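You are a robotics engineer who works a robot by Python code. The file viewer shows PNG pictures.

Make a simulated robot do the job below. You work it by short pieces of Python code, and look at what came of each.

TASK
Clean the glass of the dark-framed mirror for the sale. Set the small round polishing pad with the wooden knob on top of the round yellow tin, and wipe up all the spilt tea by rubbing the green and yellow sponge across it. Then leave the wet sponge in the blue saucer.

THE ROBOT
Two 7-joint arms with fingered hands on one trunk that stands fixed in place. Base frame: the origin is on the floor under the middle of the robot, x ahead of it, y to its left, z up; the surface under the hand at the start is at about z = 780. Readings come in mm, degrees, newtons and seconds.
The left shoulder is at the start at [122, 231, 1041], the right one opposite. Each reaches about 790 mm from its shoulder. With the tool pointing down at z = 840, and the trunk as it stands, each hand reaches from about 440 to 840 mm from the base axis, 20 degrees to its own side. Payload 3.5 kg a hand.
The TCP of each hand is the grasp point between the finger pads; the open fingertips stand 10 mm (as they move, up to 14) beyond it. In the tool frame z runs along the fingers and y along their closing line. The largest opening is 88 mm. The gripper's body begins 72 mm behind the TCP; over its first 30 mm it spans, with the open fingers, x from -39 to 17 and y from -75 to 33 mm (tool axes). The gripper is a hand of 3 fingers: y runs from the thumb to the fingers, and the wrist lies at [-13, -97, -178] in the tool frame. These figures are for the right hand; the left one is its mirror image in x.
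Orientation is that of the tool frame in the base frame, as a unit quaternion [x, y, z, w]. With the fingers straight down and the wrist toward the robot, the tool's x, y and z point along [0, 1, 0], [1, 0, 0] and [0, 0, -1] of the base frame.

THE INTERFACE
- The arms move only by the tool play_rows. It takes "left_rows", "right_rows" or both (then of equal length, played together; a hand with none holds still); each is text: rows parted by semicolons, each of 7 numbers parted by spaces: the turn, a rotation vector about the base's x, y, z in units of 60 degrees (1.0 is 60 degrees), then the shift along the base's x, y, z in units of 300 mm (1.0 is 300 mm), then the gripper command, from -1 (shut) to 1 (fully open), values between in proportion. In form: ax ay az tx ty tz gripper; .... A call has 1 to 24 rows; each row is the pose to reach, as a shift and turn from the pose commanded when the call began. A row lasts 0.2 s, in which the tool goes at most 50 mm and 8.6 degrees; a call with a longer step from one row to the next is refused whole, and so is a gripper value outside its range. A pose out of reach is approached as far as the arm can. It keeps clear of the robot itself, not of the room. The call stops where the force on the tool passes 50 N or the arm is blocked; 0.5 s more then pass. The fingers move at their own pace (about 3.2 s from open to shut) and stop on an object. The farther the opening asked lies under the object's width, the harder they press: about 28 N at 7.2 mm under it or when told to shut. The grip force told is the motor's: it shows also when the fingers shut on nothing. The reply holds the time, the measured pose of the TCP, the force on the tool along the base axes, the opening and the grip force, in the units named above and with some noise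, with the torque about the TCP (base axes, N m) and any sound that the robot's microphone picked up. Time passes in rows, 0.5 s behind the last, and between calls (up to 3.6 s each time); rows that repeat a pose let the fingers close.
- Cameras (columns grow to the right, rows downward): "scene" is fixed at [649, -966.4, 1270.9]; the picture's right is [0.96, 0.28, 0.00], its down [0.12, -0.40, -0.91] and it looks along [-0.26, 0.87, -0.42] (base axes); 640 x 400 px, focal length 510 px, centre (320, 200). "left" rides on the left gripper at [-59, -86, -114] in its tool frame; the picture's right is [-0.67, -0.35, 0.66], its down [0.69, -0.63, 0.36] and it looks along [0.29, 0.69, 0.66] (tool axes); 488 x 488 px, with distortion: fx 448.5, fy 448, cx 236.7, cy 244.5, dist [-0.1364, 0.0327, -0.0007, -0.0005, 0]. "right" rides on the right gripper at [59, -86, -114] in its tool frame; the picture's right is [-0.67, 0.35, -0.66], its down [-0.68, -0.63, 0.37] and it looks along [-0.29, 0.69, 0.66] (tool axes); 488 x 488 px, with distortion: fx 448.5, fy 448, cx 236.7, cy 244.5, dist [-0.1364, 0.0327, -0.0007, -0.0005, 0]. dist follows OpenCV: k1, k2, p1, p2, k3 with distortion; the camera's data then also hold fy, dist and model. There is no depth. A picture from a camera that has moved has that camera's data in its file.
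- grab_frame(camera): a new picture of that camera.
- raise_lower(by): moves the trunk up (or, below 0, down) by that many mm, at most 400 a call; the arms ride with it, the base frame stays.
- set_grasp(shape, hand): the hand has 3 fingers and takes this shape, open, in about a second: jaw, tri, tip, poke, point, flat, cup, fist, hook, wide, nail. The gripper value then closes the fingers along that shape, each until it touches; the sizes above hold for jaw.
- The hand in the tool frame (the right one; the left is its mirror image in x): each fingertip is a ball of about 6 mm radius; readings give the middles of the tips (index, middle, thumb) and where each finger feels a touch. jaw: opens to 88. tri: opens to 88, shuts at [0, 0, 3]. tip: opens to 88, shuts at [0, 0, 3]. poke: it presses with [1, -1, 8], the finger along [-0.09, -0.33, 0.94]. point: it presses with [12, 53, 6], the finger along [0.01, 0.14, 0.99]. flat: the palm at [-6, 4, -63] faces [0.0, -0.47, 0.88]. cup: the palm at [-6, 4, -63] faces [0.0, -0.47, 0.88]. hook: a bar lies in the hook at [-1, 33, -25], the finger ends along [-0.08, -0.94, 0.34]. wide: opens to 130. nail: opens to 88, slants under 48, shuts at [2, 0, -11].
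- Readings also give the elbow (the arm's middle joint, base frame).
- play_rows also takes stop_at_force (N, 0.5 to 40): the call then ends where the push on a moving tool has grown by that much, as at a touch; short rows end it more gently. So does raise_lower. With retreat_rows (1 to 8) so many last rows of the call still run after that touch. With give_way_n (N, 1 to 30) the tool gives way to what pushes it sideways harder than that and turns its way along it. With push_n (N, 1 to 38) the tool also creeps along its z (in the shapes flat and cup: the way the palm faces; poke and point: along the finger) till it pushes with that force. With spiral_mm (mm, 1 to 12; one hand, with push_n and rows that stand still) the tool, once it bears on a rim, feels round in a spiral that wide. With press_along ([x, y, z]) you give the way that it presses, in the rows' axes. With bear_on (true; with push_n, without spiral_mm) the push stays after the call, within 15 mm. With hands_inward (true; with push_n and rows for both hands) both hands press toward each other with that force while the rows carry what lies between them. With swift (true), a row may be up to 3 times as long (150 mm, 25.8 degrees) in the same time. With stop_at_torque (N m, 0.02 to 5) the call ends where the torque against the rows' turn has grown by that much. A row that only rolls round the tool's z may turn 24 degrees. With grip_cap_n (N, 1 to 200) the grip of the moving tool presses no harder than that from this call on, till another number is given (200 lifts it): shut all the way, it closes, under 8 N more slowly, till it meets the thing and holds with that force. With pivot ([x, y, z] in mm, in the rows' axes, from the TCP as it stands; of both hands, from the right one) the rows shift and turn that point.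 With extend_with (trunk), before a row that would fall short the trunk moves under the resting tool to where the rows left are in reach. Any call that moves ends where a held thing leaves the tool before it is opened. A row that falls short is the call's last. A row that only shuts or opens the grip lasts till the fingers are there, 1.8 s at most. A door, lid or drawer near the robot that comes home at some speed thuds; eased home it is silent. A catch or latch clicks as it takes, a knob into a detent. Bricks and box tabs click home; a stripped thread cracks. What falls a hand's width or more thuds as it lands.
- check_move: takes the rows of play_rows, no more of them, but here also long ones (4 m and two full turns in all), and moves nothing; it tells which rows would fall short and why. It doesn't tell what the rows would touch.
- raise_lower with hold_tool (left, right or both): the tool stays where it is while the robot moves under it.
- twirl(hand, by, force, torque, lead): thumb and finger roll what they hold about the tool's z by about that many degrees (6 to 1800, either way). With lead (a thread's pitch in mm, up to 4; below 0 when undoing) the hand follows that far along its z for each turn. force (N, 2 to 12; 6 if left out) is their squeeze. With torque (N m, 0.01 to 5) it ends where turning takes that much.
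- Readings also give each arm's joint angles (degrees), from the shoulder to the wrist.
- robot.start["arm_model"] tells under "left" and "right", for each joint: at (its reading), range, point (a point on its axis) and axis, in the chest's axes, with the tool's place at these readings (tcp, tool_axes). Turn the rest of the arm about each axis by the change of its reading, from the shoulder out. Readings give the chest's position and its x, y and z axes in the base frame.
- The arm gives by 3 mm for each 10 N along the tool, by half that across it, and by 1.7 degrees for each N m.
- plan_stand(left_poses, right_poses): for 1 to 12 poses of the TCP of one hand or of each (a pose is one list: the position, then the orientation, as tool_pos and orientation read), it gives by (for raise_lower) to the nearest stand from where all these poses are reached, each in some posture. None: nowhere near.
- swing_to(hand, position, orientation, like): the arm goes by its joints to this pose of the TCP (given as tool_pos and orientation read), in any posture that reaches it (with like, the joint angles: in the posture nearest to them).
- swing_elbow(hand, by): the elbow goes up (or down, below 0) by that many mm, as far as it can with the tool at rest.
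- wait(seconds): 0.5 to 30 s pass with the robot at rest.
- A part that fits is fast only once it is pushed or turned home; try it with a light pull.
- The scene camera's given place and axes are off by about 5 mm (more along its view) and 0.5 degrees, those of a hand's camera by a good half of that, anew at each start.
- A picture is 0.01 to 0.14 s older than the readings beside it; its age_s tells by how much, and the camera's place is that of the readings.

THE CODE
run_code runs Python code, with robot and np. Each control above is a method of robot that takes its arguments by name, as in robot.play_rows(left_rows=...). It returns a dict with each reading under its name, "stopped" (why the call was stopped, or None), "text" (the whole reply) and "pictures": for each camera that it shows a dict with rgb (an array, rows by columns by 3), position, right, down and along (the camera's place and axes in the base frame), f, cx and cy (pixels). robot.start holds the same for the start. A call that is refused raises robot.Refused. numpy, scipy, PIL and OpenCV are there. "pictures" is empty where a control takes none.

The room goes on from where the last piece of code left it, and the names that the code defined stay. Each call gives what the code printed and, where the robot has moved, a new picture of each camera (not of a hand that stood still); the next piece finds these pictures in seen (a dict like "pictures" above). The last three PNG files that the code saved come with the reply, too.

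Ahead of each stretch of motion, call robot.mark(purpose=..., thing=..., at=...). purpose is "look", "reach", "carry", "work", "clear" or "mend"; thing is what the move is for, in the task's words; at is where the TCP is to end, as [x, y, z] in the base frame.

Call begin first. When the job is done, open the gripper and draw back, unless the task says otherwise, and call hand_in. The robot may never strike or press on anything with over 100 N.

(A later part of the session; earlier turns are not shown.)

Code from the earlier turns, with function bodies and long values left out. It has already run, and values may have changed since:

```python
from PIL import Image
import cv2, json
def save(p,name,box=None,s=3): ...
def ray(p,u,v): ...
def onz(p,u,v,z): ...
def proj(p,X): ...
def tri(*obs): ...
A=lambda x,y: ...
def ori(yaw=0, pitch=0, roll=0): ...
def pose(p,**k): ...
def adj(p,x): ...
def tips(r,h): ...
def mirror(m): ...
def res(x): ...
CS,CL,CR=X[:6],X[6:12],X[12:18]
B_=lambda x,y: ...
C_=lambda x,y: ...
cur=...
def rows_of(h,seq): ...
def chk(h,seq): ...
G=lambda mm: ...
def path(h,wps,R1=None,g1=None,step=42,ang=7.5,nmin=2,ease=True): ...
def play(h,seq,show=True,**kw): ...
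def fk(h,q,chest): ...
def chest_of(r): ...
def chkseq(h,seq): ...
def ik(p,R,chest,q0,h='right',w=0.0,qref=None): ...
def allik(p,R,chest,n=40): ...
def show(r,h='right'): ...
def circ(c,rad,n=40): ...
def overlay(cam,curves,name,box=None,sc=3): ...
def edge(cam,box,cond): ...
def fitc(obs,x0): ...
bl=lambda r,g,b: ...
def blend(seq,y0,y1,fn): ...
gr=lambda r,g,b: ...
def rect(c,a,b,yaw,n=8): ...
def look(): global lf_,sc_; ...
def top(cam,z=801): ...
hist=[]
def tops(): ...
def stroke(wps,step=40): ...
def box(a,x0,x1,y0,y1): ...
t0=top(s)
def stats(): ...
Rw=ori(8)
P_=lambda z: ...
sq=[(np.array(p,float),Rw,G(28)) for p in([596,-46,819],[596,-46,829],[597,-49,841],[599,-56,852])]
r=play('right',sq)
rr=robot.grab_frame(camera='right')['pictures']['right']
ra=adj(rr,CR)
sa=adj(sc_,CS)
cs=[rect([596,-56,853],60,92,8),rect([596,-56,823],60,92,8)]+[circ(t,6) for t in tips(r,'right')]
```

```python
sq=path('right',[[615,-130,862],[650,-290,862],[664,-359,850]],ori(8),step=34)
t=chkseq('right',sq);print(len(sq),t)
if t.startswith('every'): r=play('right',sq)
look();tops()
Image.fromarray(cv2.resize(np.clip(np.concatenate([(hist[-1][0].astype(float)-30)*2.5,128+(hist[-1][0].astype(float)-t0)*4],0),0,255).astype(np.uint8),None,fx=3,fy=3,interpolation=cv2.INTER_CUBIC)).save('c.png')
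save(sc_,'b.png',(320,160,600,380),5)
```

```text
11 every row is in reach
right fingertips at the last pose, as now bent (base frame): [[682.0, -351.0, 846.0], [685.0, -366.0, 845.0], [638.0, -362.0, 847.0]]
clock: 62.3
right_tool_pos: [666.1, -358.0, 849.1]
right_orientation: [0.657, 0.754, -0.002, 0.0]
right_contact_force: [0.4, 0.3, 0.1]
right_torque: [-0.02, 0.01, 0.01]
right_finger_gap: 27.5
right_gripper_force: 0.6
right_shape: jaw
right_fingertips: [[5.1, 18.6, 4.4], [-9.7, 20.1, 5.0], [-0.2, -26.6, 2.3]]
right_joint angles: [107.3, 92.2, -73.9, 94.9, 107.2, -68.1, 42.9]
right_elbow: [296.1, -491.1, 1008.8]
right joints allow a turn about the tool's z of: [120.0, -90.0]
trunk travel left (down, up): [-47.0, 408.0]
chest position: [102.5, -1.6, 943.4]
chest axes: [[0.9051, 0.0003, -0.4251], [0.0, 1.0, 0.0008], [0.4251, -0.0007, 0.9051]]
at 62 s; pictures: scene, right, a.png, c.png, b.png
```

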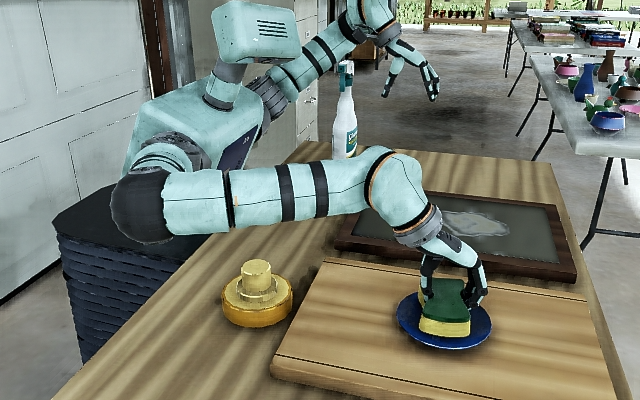

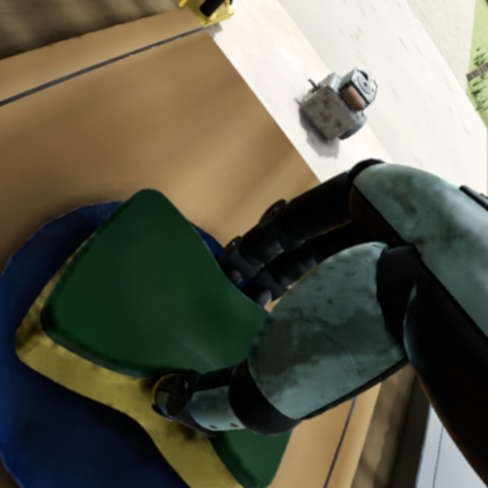

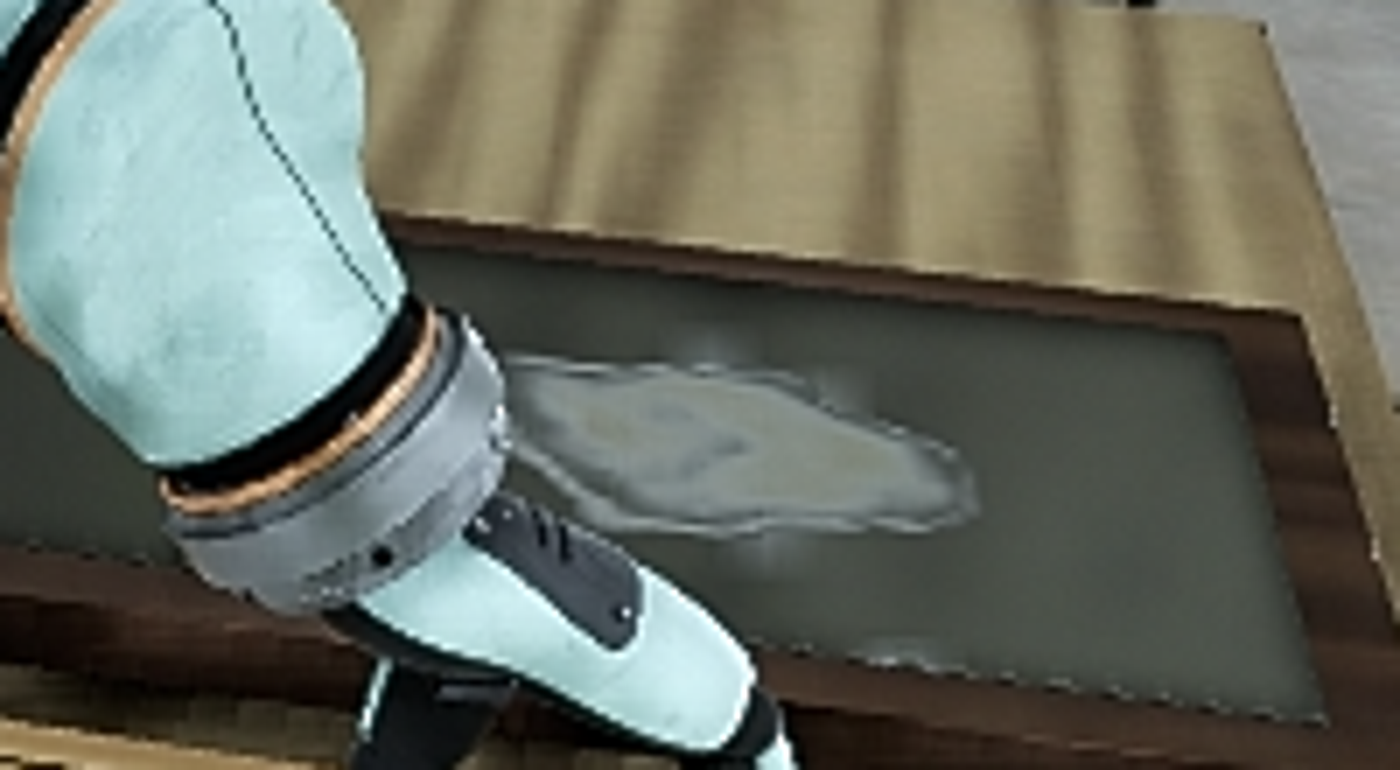

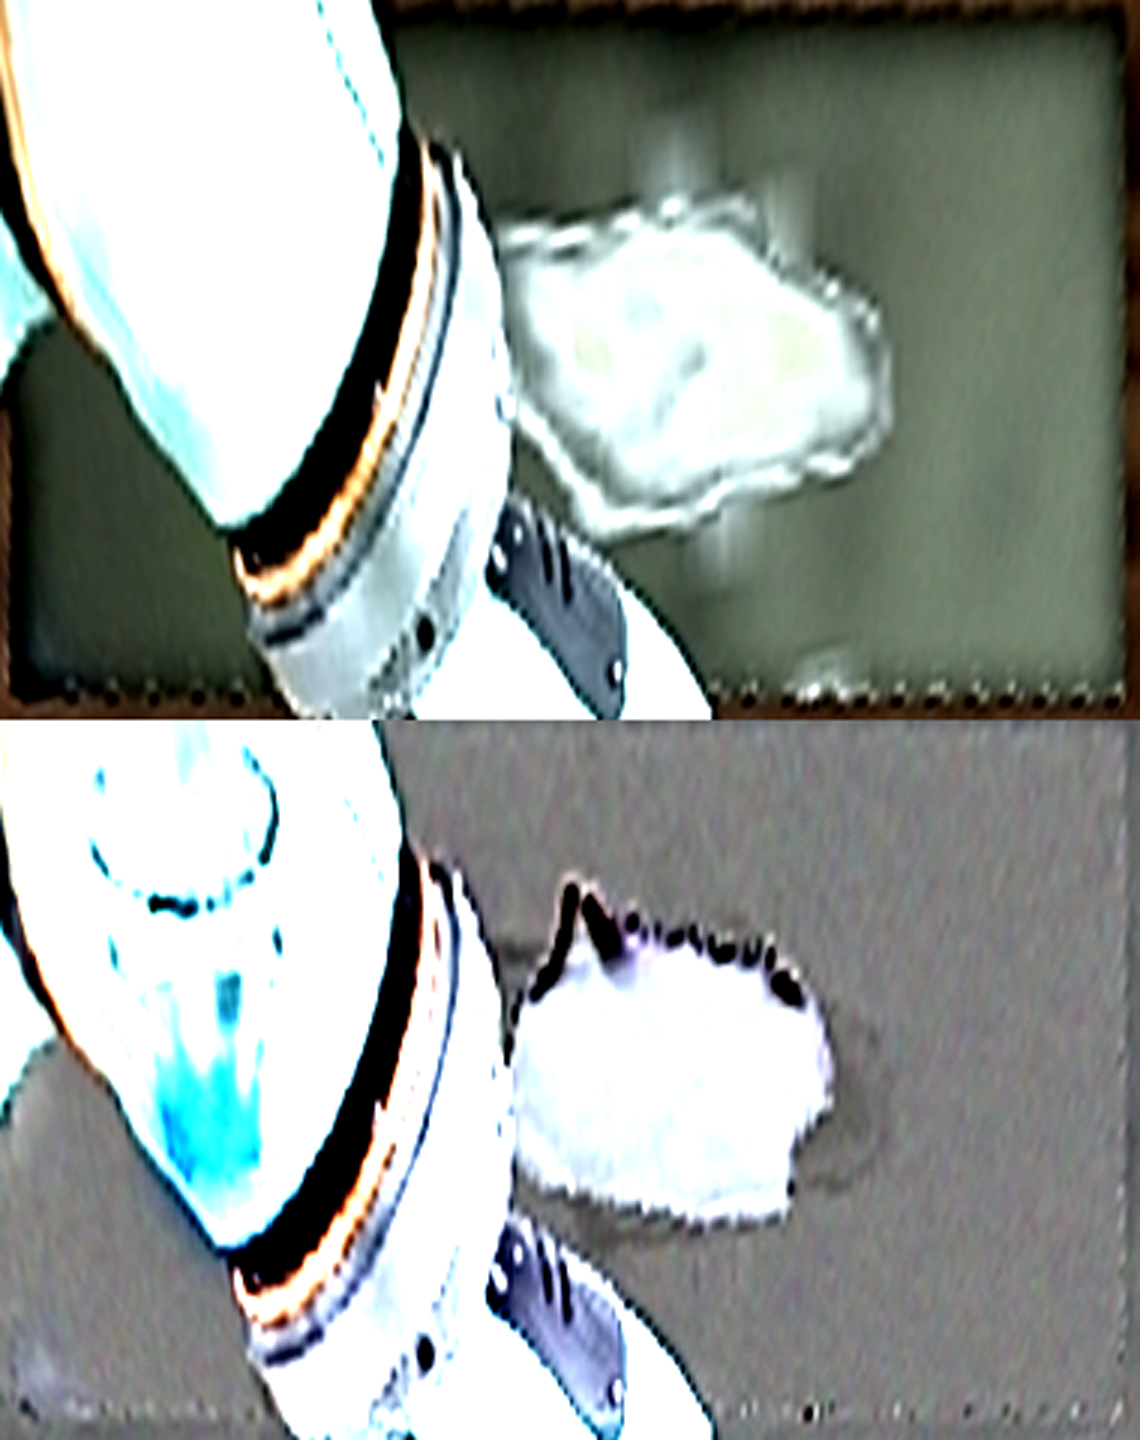

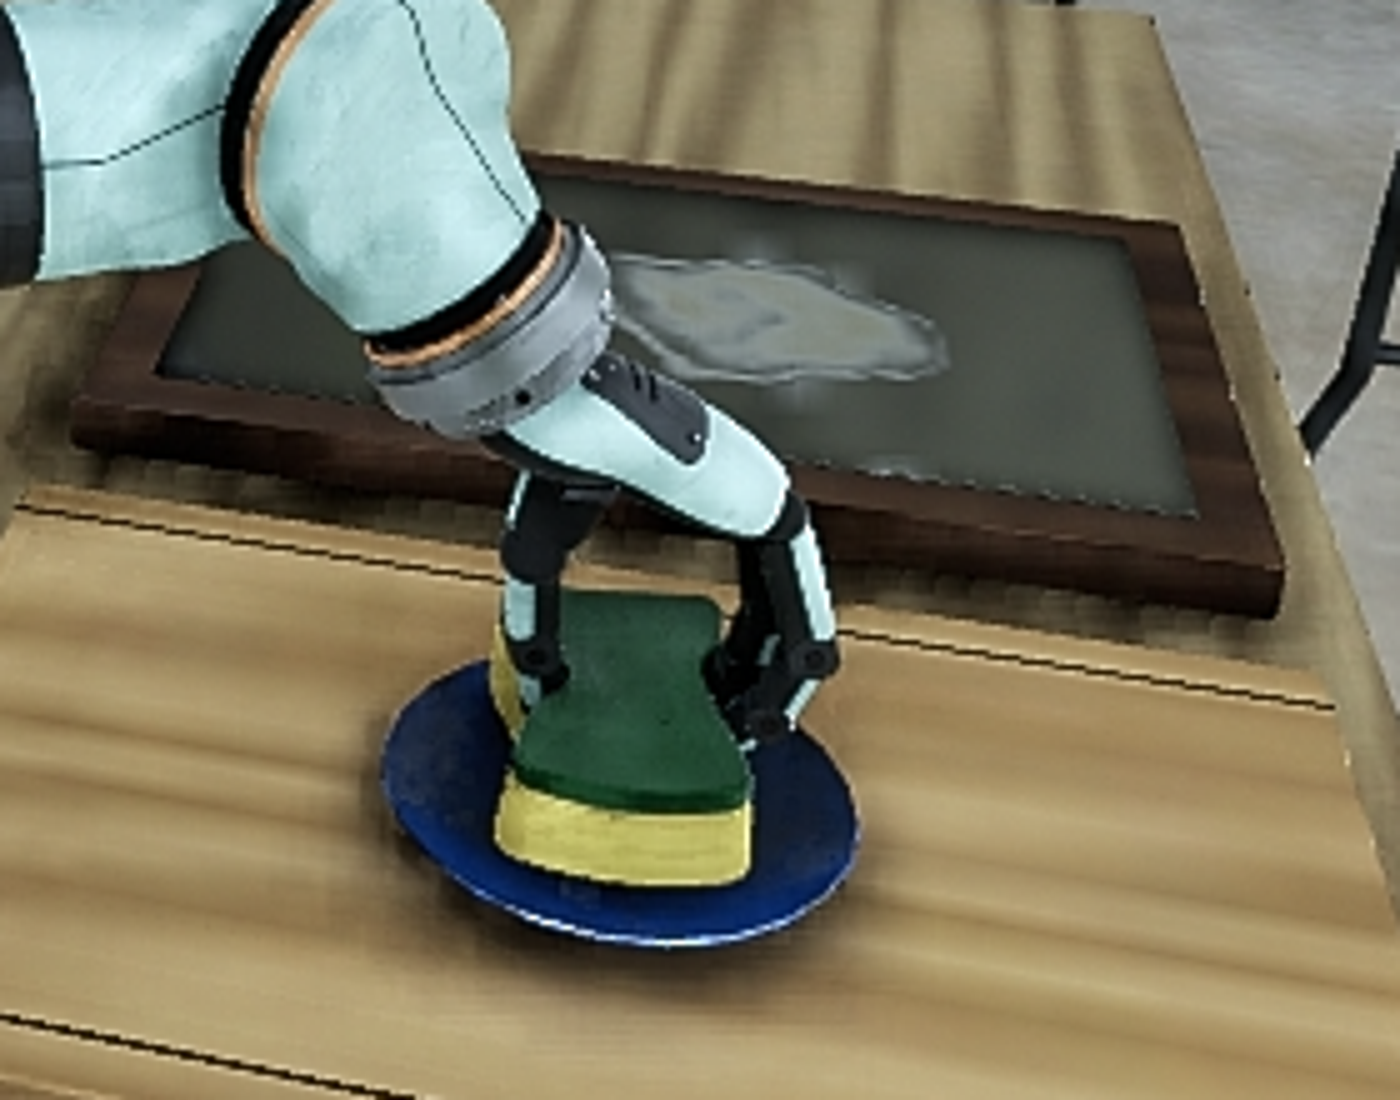

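```python
r=play('right',[(np.array([663,-360,z]),Rw,G(28)) for z in(846,843,840,838,836,834,832)],stop_at_force=1.8)
```

```text
** base pose reset to measured
clock: 64.3
right_tool_pos: [663.8, -358.5, 835.9]
right_orientation: [0.657, 0.754, -0.002, 0.0]
right_contact_force: [0.2, -0.4, 0.3]
right_torque: [0.03, 0.0, 0.01]
right_finger_gap: 27.6
right_gripper_force: 0.4
right_shape: jaw
right_fingertips: [[5.1, 18.6, 4.4], [-9.7, 20.1, 5.0], [-0.2, -26.6, 2.3]]
right_joint angles: [105.6, 92.4, -74.1, 95.7, 105.6, -66.0, 42.9]
right_elbow: [296.8, -493.1, 1004.7]
right joints allow a turn about the tool's z of: [120.0, -90.0]
trunk travel left (down, up): [-47.0, 407.0]
chest position: [102.3, -1.5, 943.4]
chest axes: [[0.9052, 0.0003, -0.4249], [0.0, 1.0, 0.0007], [0.4249, -0.0007, 0.9052]]
stopped in row 7 (right hand): the force on the tool changed by as much as was asked; the commanded pose now lies on the row's line, as far along as the tool got
at 64 s; pictures: scene, right
```

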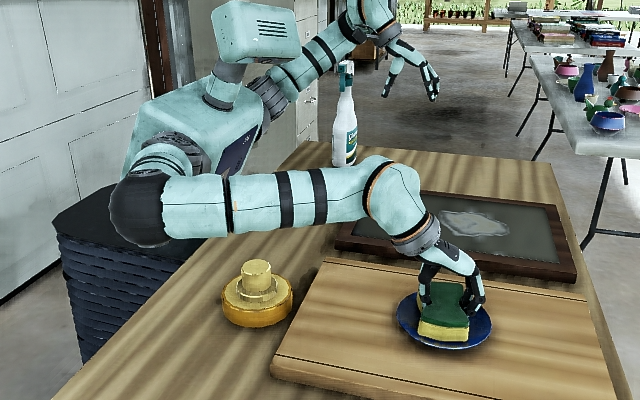

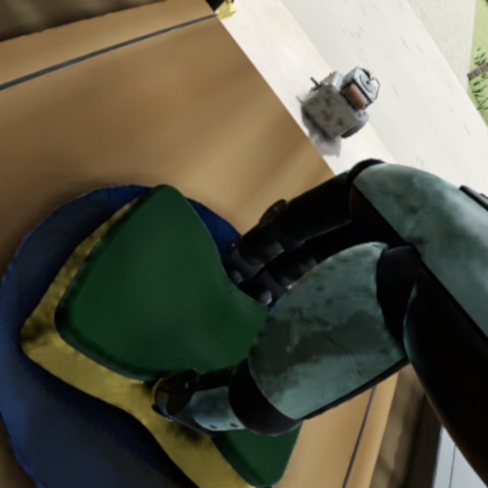

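```python
robot.mark(purpose='clear',thing='wet sponge in the blue saucer',at=[590,-340,1020])
p0=cur['right']['p'].copy();keep=dict(cur['right'])
a=[(p0,Rw,G(82)),(p0,Rw,G(82))]
cur['right']['g']=G(82)
b=path('right',[p0+[0,0,35],p0+[-15,4,95],[590,-340,1020]],g1=1.0)
cur['right']=keep
t=chkseq('right',a+b);print(t)
if t.startswith('every'): r=play('right',a+b)
look();tops()
Image.fromarray(cv2.resize(np.clip(np.concatenate([(hist[-1][0].astype(float)-30)*2.2,128+(hist[-1][0].astype(float)-t0)*4],0),0,255).astype(np.uint8),None,fx=3,fy=3,interpolation=cv2.INTER_CUBIC)).save('c.png')
save(sc_,'a.png',(200,140,600,400),4)
```

```text
every row is in reach
right fingertips at the last pose, as now bent (base frame): [[608.0, -333.0, 1016.0], [611.0, -348.0, 1015.0], [563.0, -345.0, 1017.0]]
clock: 67.1
right_tool_pos: [590.0, -341.5, 1022.1]
right_orientation: [0.657, 0.754, -0.001, 0.002]
right_contact_force: [0.4, 0.3, 0.1]
right_torque: [-0.03, -0.02, 0.03]
right_finger_gap: 83.6
right_gripper_force: 0.1
right_shape: jaw
right_fingertips: [[5.8, 50.8, 1.8], [-8.8, 50.7, 4.1], [0.0, -50.8, 1.1]]
right_joint angles: [127.3, 95.8, -65.2, 95.8, 128.8, -103.1, 56.9]
right_elbow: [277.1, -489.1, 1056.0]
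right joints allow a turn about the tool's z of: [100.0, -60.0]
trunk travel left (down, up): [-47.0, 407.0]
chest position: [102.1, -1.4, 943.4]
chest axes: [[0.9053, 0.0003, -0.4247], [0.0, 1.0, 0.0007], [0.4247, -0.0006, 0.9053]]
at 67 s; pictures: scene, right, b.png, c.png, a.png
```

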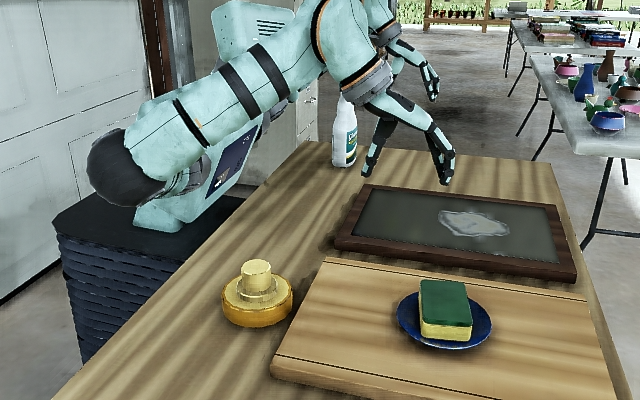

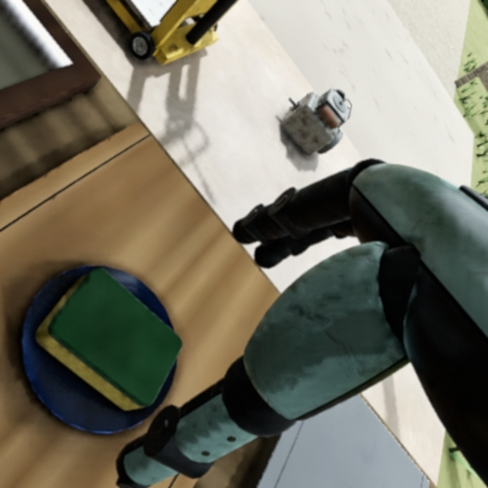

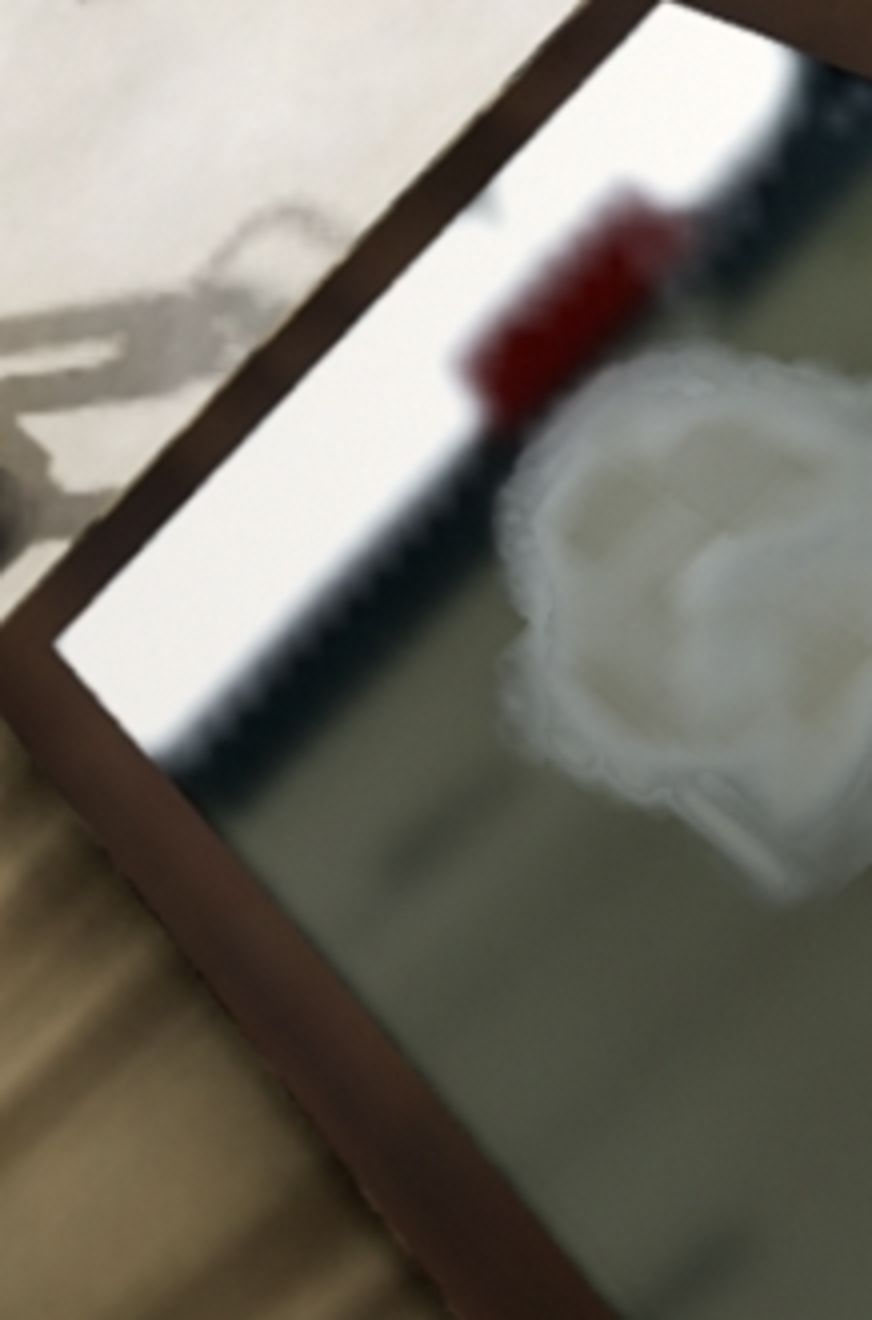

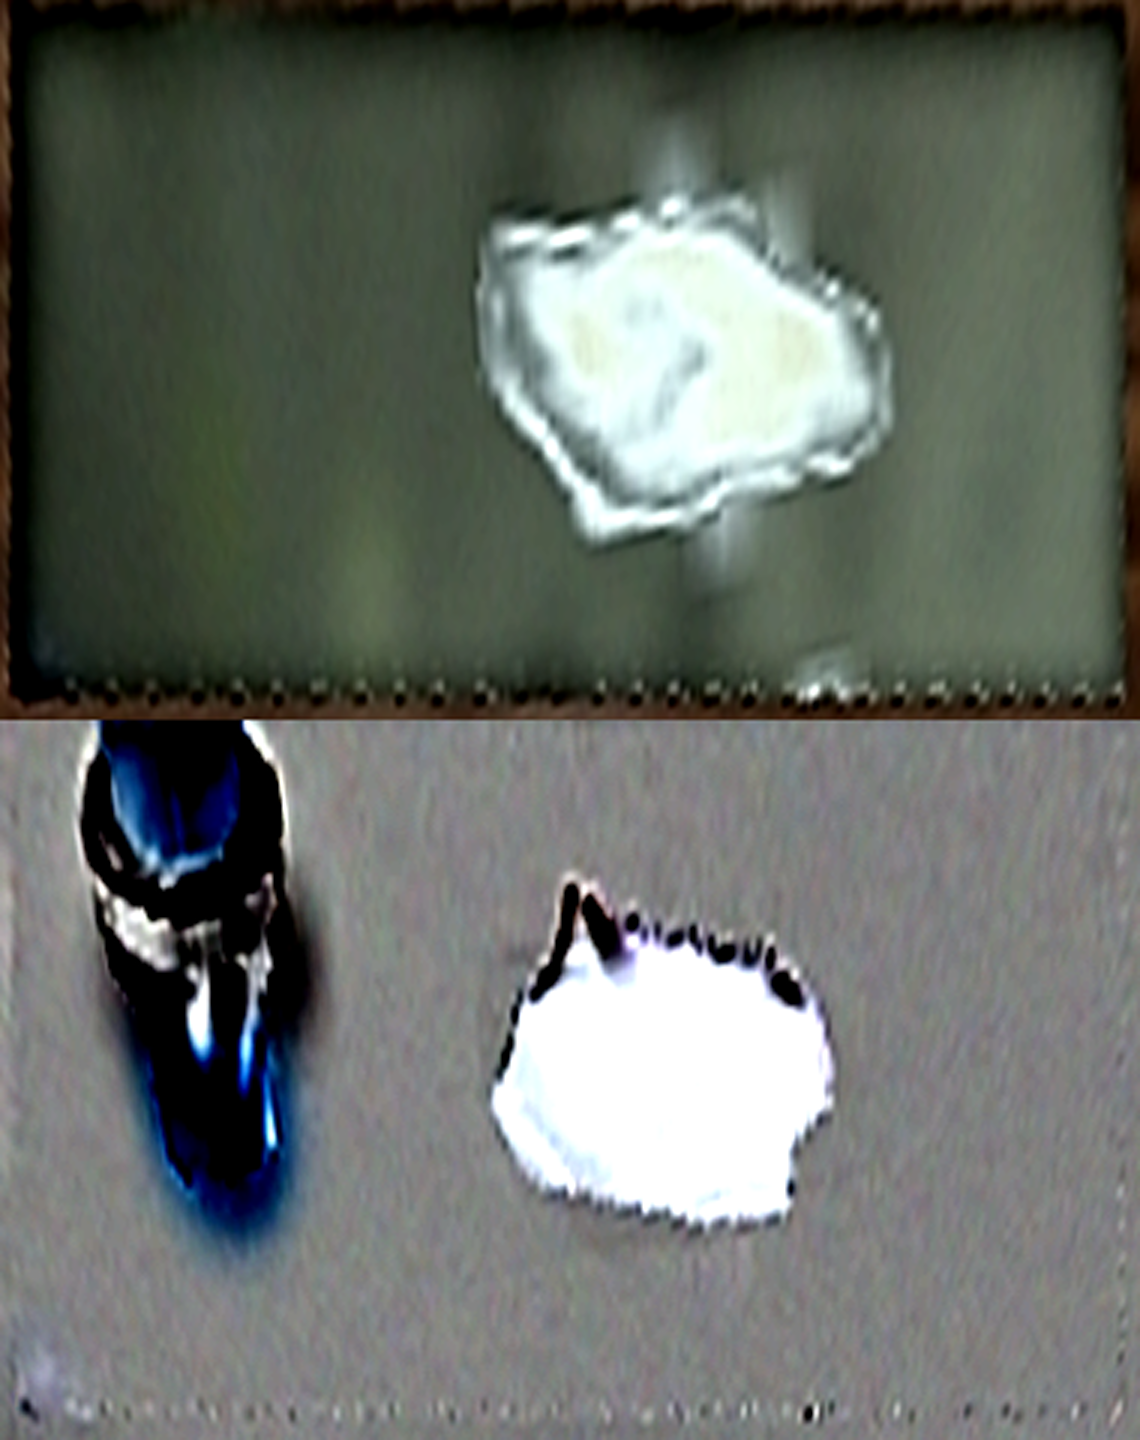

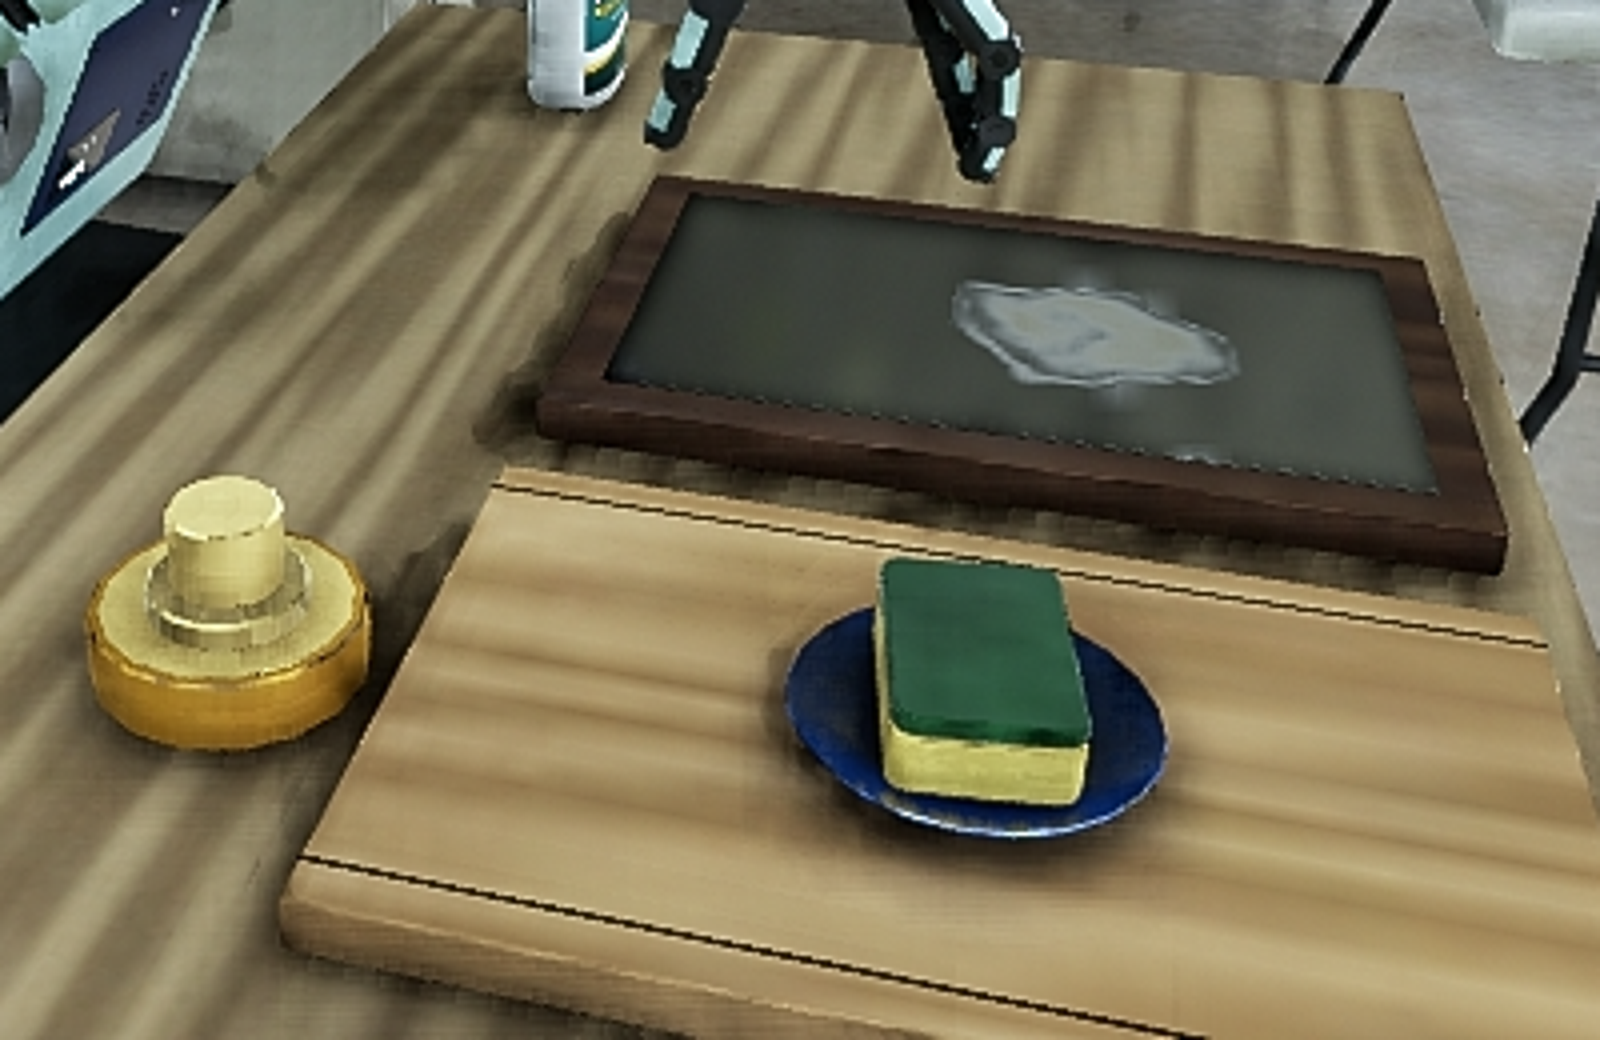

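Request:
hand_in()

```text
Handed in.
```

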